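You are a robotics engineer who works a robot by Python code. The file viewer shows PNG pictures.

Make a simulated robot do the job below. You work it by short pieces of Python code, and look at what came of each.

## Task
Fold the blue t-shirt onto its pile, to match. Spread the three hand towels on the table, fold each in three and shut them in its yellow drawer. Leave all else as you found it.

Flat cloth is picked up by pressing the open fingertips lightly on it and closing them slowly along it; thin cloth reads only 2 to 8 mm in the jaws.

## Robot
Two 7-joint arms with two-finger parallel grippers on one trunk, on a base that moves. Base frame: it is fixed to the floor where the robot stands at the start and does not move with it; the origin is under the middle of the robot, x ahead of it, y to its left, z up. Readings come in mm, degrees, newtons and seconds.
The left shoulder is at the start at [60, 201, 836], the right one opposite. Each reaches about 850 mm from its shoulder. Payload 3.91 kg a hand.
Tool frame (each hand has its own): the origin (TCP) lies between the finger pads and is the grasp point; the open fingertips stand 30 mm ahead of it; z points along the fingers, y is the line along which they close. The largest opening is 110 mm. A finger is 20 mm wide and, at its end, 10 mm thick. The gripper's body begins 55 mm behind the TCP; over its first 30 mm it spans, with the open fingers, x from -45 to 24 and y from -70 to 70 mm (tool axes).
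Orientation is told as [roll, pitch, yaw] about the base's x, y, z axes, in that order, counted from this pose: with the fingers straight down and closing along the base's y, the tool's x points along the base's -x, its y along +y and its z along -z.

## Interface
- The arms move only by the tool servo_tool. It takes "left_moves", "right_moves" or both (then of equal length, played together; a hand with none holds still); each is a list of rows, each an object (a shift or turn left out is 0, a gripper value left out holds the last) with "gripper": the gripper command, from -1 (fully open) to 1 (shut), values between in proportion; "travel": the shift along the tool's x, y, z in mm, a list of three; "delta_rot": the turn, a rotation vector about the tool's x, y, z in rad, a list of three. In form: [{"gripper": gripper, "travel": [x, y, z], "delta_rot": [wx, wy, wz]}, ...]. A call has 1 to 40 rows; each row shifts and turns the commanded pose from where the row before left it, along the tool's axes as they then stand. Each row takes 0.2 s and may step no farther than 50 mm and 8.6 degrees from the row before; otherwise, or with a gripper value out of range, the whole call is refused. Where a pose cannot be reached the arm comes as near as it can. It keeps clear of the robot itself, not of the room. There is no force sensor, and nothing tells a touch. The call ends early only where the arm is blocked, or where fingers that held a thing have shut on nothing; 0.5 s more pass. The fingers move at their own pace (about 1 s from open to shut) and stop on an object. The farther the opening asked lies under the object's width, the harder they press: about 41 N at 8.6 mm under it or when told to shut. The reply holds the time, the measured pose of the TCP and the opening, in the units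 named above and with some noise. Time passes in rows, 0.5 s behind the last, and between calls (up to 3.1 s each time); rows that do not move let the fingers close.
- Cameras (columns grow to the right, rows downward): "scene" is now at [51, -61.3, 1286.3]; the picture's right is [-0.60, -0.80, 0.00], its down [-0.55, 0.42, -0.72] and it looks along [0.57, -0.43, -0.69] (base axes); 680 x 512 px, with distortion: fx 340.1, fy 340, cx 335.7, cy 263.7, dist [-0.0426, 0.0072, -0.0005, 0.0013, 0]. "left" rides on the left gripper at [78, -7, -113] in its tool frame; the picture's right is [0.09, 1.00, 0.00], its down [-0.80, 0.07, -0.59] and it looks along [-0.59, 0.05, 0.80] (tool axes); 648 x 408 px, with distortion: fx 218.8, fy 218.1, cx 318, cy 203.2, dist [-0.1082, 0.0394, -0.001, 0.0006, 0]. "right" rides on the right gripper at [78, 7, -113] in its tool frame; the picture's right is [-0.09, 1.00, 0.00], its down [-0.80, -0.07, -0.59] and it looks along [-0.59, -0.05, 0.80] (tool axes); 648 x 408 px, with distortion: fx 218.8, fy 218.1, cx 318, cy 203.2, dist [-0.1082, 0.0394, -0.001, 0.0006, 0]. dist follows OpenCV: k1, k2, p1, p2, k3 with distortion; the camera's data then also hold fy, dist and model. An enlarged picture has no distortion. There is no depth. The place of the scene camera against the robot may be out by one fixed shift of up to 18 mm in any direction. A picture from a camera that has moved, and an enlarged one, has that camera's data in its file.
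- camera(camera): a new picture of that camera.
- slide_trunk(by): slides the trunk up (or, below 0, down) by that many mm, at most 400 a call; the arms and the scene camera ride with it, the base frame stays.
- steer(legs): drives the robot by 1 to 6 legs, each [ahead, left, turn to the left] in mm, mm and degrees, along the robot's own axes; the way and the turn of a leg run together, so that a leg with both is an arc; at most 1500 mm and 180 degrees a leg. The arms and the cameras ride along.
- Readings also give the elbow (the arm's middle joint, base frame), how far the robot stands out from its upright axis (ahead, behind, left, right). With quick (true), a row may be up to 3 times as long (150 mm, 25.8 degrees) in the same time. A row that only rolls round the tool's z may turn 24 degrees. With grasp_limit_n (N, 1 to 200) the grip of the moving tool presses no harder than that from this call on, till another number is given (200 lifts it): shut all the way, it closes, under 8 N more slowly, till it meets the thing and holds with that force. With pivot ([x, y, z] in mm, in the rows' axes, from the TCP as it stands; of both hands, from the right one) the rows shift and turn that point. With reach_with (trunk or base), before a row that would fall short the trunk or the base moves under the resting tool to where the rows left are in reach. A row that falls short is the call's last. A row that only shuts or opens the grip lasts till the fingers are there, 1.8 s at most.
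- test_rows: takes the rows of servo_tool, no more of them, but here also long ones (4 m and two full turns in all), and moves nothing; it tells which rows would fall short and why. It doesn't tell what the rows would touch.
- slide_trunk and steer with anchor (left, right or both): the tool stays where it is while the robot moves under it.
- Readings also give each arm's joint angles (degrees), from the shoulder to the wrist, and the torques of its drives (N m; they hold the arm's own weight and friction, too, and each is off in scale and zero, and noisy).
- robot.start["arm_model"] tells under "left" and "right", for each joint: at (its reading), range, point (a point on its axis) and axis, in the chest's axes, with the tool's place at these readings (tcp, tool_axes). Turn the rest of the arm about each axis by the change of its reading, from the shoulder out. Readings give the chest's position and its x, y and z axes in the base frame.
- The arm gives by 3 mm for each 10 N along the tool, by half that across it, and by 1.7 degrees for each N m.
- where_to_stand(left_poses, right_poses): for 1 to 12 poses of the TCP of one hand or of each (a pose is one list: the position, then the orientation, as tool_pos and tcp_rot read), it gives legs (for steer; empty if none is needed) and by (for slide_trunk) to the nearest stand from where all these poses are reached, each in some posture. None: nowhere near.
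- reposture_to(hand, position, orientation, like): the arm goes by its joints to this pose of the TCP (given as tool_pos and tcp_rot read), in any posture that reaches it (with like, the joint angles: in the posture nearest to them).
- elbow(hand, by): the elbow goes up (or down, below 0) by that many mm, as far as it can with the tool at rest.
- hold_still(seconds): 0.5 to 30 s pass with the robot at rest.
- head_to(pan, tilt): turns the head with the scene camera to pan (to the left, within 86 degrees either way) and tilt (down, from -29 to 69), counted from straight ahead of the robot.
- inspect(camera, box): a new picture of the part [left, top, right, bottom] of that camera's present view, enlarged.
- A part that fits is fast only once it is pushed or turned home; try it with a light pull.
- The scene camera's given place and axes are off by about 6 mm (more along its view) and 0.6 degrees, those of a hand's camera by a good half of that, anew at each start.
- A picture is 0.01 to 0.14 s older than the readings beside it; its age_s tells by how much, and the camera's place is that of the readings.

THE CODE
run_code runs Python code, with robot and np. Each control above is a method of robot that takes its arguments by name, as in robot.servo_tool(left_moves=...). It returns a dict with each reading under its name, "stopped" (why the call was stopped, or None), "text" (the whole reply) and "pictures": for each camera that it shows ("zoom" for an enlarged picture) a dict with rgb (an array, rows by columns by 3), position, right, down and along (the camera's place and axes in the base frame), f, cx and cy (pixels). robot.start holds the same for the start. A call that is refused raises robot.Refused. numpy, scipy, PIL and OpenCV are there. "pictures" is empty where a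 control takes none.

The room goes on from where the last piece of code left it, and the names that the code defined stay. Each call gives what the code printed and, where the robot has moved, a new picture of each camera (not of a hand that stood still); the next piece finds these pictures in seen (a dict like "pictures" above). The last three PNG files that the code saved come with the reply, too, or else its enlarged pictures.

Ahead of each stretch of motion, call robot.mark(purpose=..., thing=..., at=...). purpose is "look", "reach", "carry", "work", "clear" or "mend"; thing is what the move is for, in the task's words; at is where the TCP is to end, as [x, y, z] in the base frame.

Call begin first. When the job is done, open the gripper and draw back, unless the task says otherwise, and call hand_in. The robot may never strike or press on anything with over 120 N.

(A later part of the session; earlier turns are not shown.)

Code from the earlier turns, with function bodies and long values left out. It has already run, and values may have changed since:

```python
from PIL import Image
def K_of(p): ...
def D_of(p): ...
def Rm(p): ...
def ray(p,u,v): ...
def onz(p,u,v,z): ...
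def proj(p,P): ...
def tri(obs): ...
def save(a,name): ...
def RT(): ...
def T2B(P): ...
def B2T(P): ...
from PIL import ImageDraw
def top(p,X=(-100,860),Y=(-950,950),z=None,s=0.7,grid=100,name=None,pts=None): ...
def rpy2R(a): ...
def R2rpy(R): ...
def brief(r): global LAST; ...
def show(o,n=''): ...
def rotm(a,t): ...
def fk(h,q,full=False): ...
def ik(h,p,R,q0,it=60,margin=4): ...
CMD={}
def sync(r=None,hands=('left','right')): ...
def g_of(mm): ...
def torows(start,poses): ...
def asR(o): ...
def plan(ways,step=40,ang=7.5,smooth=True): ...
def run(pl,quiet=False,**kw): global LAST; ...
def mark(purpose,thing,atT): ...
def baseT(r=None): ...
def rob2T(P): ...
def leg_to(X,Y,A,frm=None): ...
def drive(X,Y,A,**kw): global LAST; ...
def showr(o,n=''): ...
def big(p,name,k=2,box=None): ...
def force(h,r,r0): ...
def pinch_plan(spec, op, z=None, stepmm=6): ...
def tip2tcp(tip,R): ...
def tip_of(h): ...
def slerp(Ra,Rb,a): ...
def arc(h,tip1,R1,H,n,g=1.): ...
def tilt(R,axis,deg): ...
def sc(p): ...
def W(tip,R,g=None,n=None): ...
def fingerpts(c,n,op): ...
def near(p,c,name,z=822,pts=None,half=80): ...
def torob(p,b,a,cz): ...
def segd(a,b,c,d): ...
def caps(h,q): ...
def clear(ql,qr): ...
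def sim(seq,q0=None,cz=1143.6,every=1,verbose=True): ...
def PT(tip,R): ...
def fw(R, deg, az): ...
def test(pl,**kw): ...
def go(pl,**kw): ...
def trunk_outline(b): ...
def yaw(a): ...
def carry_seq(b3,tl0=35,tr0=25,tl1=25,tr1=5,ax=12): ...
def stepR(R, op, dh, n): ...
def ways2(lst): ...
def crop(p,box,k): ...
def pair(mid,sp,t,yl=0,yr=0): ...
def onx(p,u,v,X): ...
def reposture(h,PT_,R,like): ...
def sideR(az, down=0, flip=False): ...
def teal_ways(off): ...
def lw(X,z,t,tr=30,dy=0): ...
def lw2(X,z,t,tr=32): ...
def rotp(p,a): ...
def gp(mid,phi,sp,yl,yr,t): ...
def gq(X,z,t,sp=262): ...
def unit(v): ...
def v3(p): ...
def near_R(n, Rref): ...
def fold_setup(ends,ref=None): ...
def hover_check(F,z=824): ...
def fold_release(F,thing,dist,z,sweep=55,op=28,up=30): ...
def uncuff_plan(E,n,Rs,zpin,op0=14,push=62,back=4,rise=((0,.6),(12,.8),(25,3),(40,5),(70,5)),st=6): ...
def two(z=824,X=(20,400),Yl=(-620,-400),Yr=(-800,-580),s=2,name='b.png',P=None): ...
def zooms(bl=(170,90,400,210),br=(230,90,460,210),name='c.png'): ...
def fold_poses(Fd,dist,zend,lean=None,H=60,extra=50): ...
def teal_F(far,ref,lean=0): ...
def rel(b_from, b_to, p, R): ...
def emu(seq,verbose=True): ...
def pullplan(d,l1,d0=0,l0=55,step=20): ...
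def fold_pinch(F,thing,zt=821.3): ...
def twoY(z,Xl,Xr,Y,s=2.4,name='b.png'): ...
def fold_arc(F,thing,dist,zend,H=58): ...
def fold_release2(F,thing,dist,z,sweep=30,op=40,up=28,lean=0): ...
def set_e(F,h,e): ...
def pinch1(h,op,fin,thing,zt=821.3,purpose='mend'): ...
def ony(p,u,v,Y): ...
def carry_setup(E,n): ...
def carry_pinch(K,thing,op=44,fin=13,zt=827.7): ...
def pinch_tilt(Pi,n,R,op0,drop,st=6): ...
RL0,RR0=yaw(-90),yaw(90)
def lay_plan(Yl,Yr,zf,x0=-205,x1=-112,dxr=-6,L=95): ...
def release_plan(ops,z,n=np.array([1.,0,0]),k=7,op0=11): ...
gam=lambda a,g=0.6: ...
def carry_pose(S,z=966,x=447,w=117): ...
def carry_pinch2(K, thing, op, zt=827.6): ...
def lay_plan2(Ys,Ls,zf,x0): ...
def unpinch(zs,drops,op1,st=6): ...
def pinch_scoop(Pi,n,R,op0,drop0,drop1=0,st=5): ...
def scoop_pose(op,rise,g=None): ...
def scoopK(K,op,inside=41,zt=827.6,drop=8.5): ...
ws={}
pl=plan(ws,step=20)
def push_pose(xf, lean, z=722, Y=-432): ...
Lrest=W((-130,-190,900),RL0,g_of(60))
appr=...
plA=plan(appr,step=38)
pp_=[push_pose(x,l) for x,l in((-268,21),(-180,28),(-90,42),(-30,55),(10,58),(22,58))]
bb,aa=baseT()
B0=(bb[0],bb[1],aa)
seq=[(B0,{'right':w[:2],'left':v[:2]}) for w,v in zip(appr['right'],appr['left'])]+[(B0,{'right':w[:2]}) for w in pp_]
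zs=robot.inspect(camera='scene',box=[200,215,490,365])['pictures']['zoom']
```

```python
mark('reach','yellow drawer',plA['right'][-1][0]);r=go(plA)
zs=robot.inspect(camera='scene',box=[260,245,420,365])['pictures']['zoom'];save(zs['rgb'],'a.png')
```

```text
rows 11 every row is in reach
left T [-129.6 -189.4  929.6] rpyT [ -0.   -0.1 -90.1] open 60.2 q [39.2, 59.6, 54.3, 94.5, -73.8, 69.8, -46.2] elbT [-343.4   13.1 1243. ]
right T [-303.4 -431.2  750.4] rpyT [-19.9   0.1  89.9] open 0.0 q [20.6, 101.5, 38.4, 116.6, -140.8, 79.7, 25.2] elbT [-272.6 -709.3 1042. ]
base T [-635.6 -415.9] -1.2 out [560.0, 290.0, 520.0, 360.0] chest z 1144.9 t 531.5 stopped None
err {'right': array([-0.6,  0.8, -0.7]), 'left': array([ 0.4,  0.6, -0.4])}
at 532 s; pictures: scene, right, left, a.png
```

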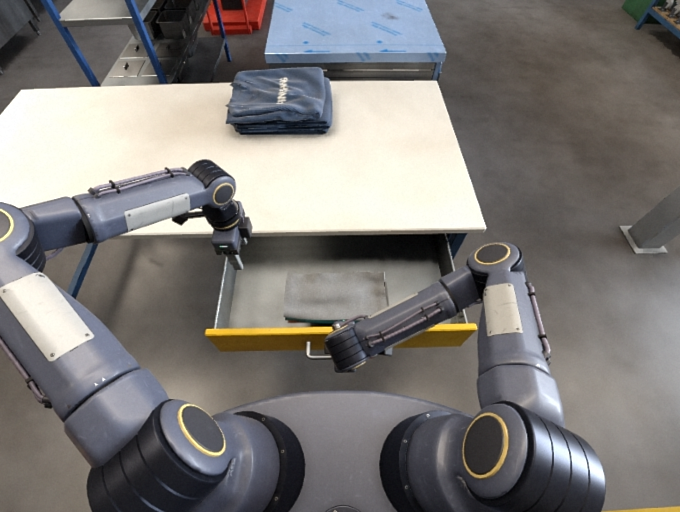

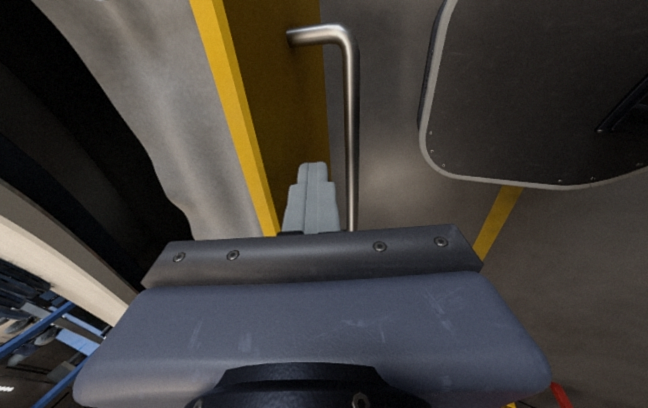

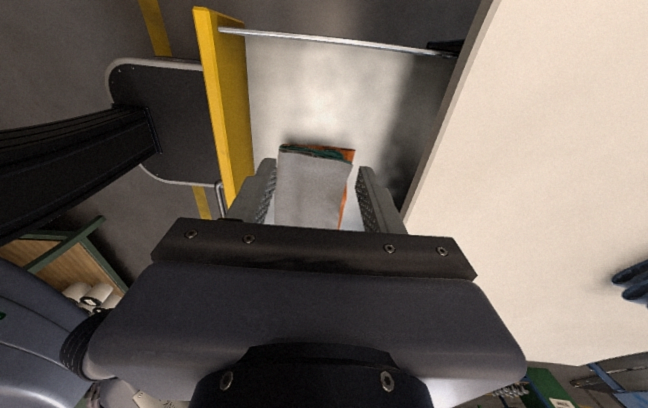

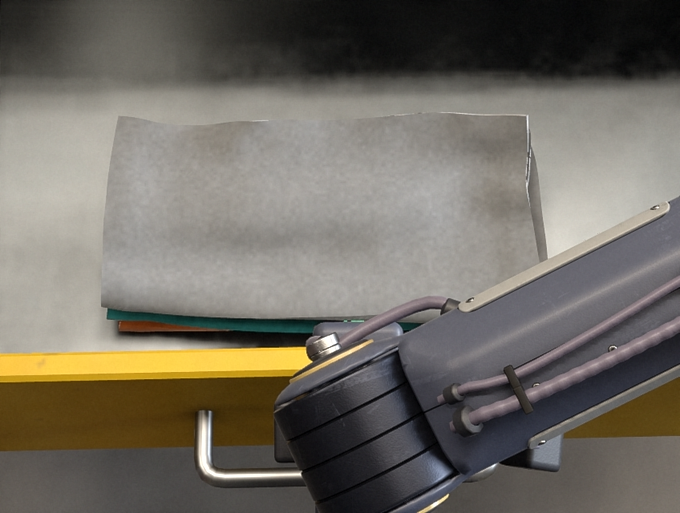

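```python
pl=plan({'right':[push_pose(-268,21)+(2,),push_pose(-180,28),push_pose(-90,42),push_pose(-30,55),push_pose(0,58)+(2,),push_pose(13,58)+(2,)]},step=24)
mark('work','yellow drawer',push_pose(19,58)[0]);r=go(pl);print(r['right_joint torques'])
p=seen['right'] if False else robot.camera(camera='right')['pictures']['right']
zs=robot.inspect(camera='scene',box=[220,205,480,300])['pictures']['zoom'];save(gam(zs['rgb'],.7),'a.png')
```

```text
rows 17 every row is in reach
left T [-130.  -189.9  930. ] rpyT [  0.1  -0.1 -90.1] open 60.2 q [39.1, 59.7, 54.3, 94.4, -73.9, 69.8, -46.1] elbT [-343.4   13.1 1243. ]
right T [ -22.2 -430.4  730.9] rpyT [-57.8   0.   90.2] open 0.0 q [-0.4, 99.0, 14.3, 72.7, -161.9, 55.1, 48.1] elbT [-246.4 -603.4 1097. ]
base T [-635.7 -415.9] -1.2 out [640.0, 290.0, 520.0, 290.0] chest z 1145.5 t 535.3 stopped None
err {'right': array([-5. ,  1.6,  0.6])}
[-6.37, -20.27, 3.34, -4.31, -0.9, 0.67, -0.07]
at 535 s; pictures: scene, right, a.png
```

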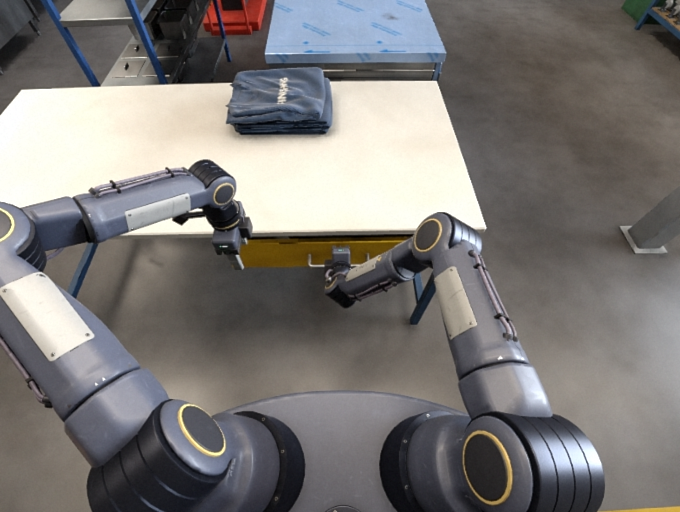

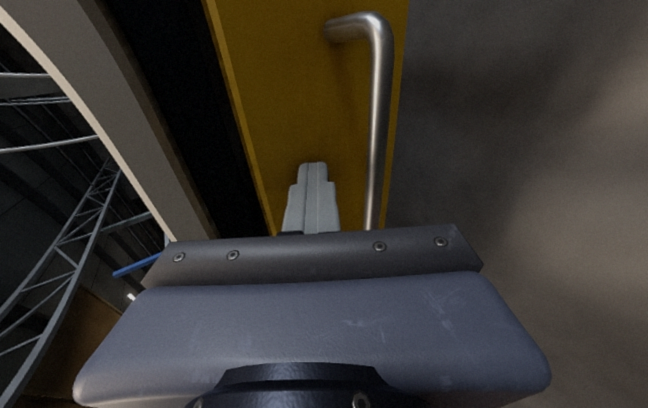

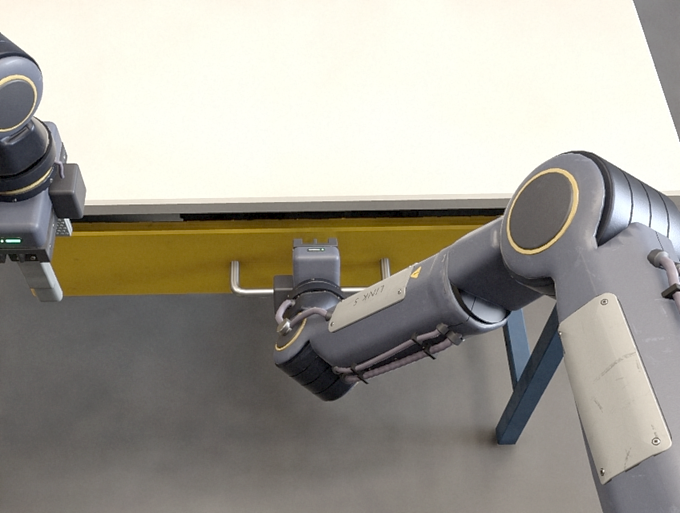

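```python
pl=plan({'right':[push_pose(27,58)+(3,)]})
mark('work','yellow drawer',pl['right'][-1][0]);r=go(pl);print(r['right_joint torques'])
p=robot.inspect(camera='right',box=[300,0,420,80])['pictures']['zoom'];save(gam(p['rgb'],.7),'a.png');PZ=p
print('bar',B2T(onz(seen['right'],378,120,686)))
```

```text
rows 3 every row is in reach
left T [-130.4 -190.1  930.2] rpyT [  0.1  -0.1 -90.1] open 60.2 q [39.1, 59.8, 54.2, 94.2, -73.9, 69.9, -46.2] elbT [-342.2   12.5 1243. ]
right T [ -12.3 -430.4  731. ] rpyT [-57.7   0.   90.2] open 0.0 q [-4.4, 98.6, 9.1, 70.1, -158.6, 51.5, 52.1] elbT [-247.1 -581.6 1107. ]
base T [-635.9 -416. ] -1.2 out [660.0, 290.0, 520.0, 290.0] chest z 1145.9 t 536.5 stopped None
err {'right': array([-9.1,  1.6,  0.7])}
[-6.13, -23.63, 2.43, -7.72, -1.27, 0.95, -0.08]
bar [ -26.2 -470.3  686. ]
at 536 s; pictures: scene, right, a.png
```

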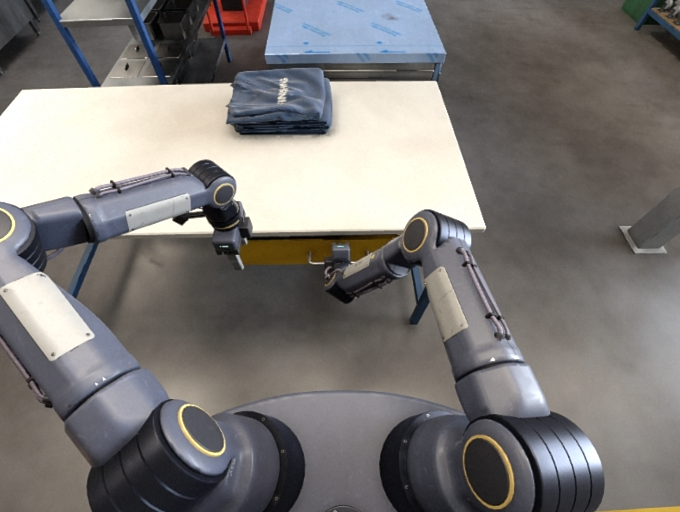

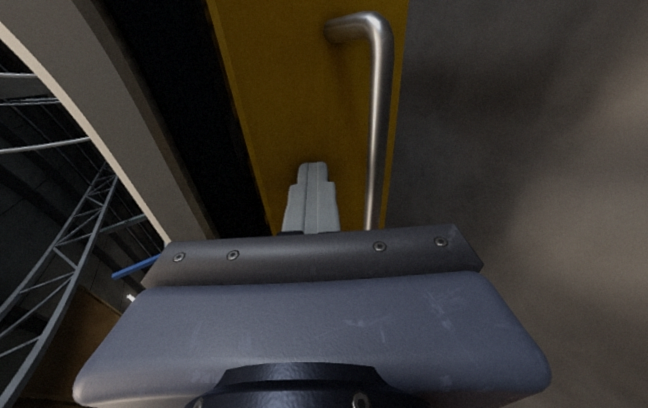

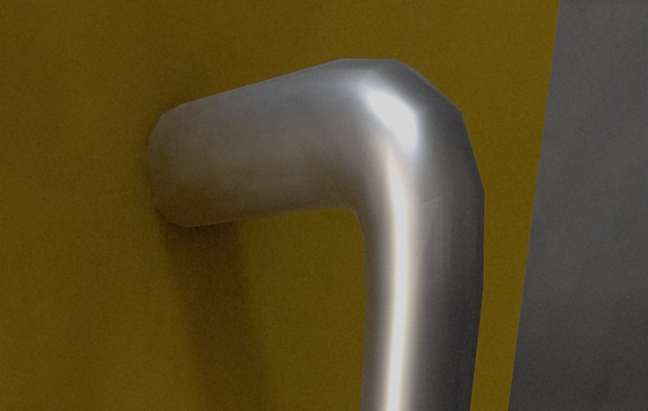

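```python
zs=robot.inspect(camera='scene',box=[290,225,400,285])['pictures']['zoom']
I=Image.fromarray(gam(zs['rgb'],.7));d=ImageDraw.Draw(I)
for P_ in[(17.3,-338.9,689),(-22,-339.1,684.3),(18.7,-520.2,685.5),(0,-340,820),(0,-500,820)]:
    u,v=proj(sc(zs),T2B(np.array(P_,float)))[0];d.ellipse([u-3,v-3,u+3,v+3],outline=(255,0,0))
I.save('a.png')
zl=robot.inspect(camera='left',box=[330,0,520,240])['pictures']['zoom'];save(gam(zl['rgb'],.7),'b.png')
```

```text
at 536 s; pictures: a.png, b.png
```

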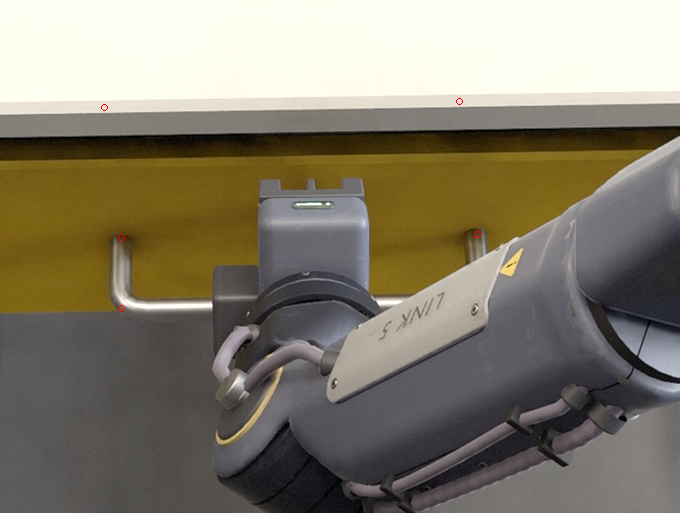

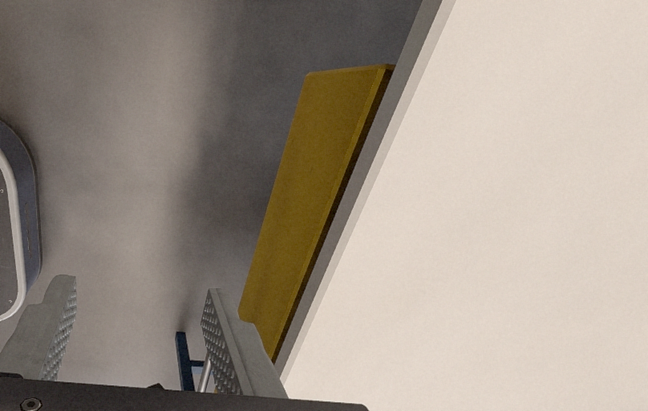

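```python
pl=plan({'right':[(CMD['right'][0]+[-70,0,8],fw(yaw(90),52,0),None,3),W((-115,-520,800),fw(RR0,25,0),g_of(35)),W((-135,-640,895),RR0,g_of(60))]},step=38)
mark('clear','yellow drawer',pl['right'][-1][0]);r=go(pl)
zs=robot.inspect(camera='scene',box=[290,225,400,285])['pictures']['zoom']
I=Image.fromarray(gam(zs['rgb'],.7));d=ImageDraw.Draw(I)
for P_ in[(17.3,-338.9,689),(-22,-339.1,684.3),(18.7,-520.2,685.5)]:
    u,v=proj(sc(zs),T2B(np.array(P_,float)))[0];d.ellipse([u-3,v-3,u+3,v+3],outline=(255,0,0))
I.save('a.png')
zs=robot.inspect(camera='scene',box=[210,55,350,150])['pictures']['zoom'];save(gam(zs['rgb'],.8),'b.png')
```

```text
rows 12 every row is in reach
left T [-129.8 -190.3  930. ] rpyT [  0.1  -0.  -90.1] open 60.2 q [39.2, 59.5, 54.3, 94.6, -73.8, 69.8, -46.1] elbT [-343.4   13.1 1243. ]
right T [-134.8 -639.5  925.2] rpyT [ 0.1 -0.2 89.8] open 60.2 q [17.0, 48.5, 20.9, 93.9, -48.8, 50.3, -58.1] elbT [-341.2 -767.7 1330. ]
base T [-635.6 -415.9] -1.2 out [560.0, 290.0, 520.0, 420.0] chest z 1145.0 t 539.4 stopped None
err {'right': array([0.2, 0.5, 0.2])}
at 539 s; pictures: scene, right, a.png, b.png
```

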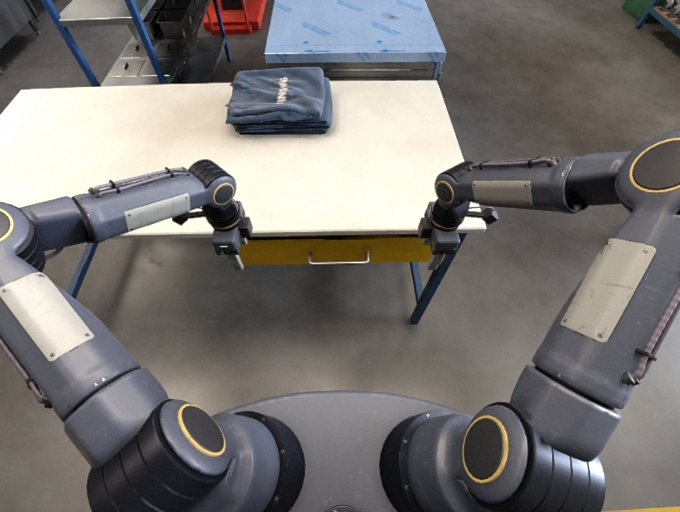

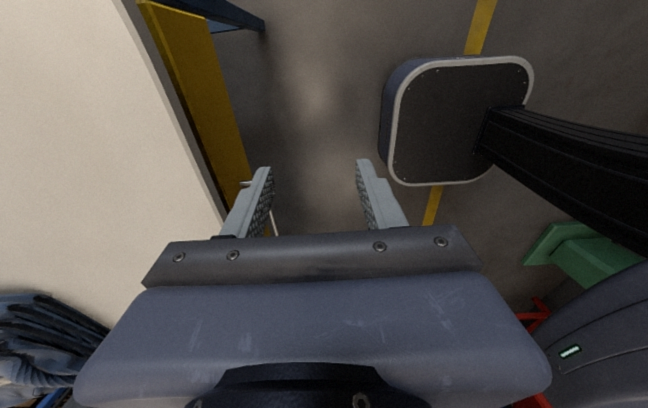

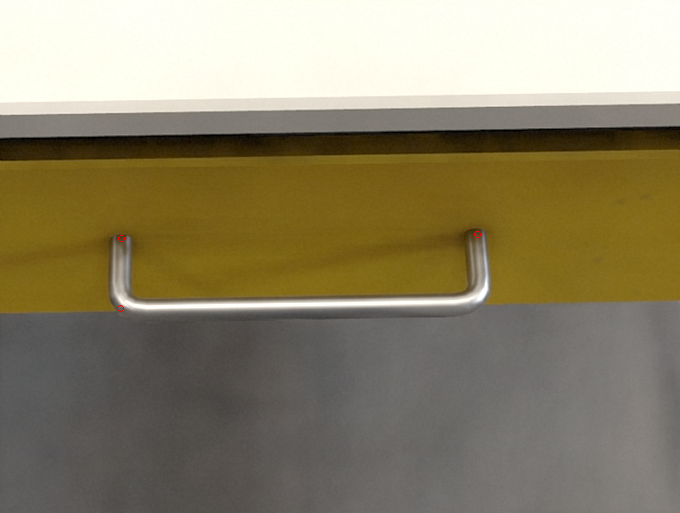

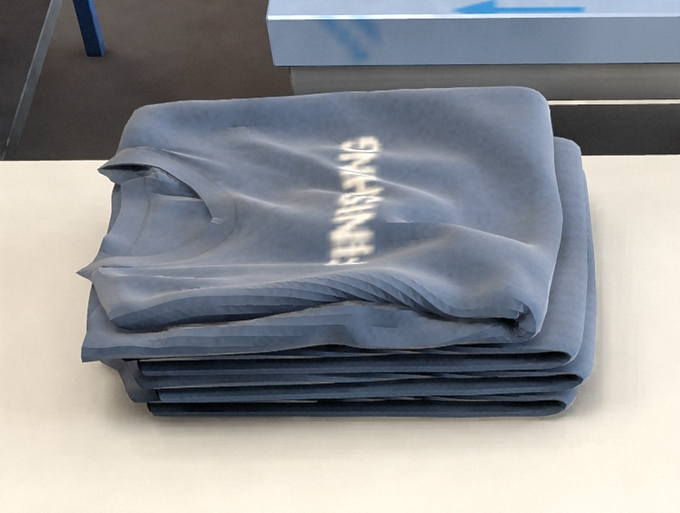

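Request:
hand_in()

```text
Handed in.
```

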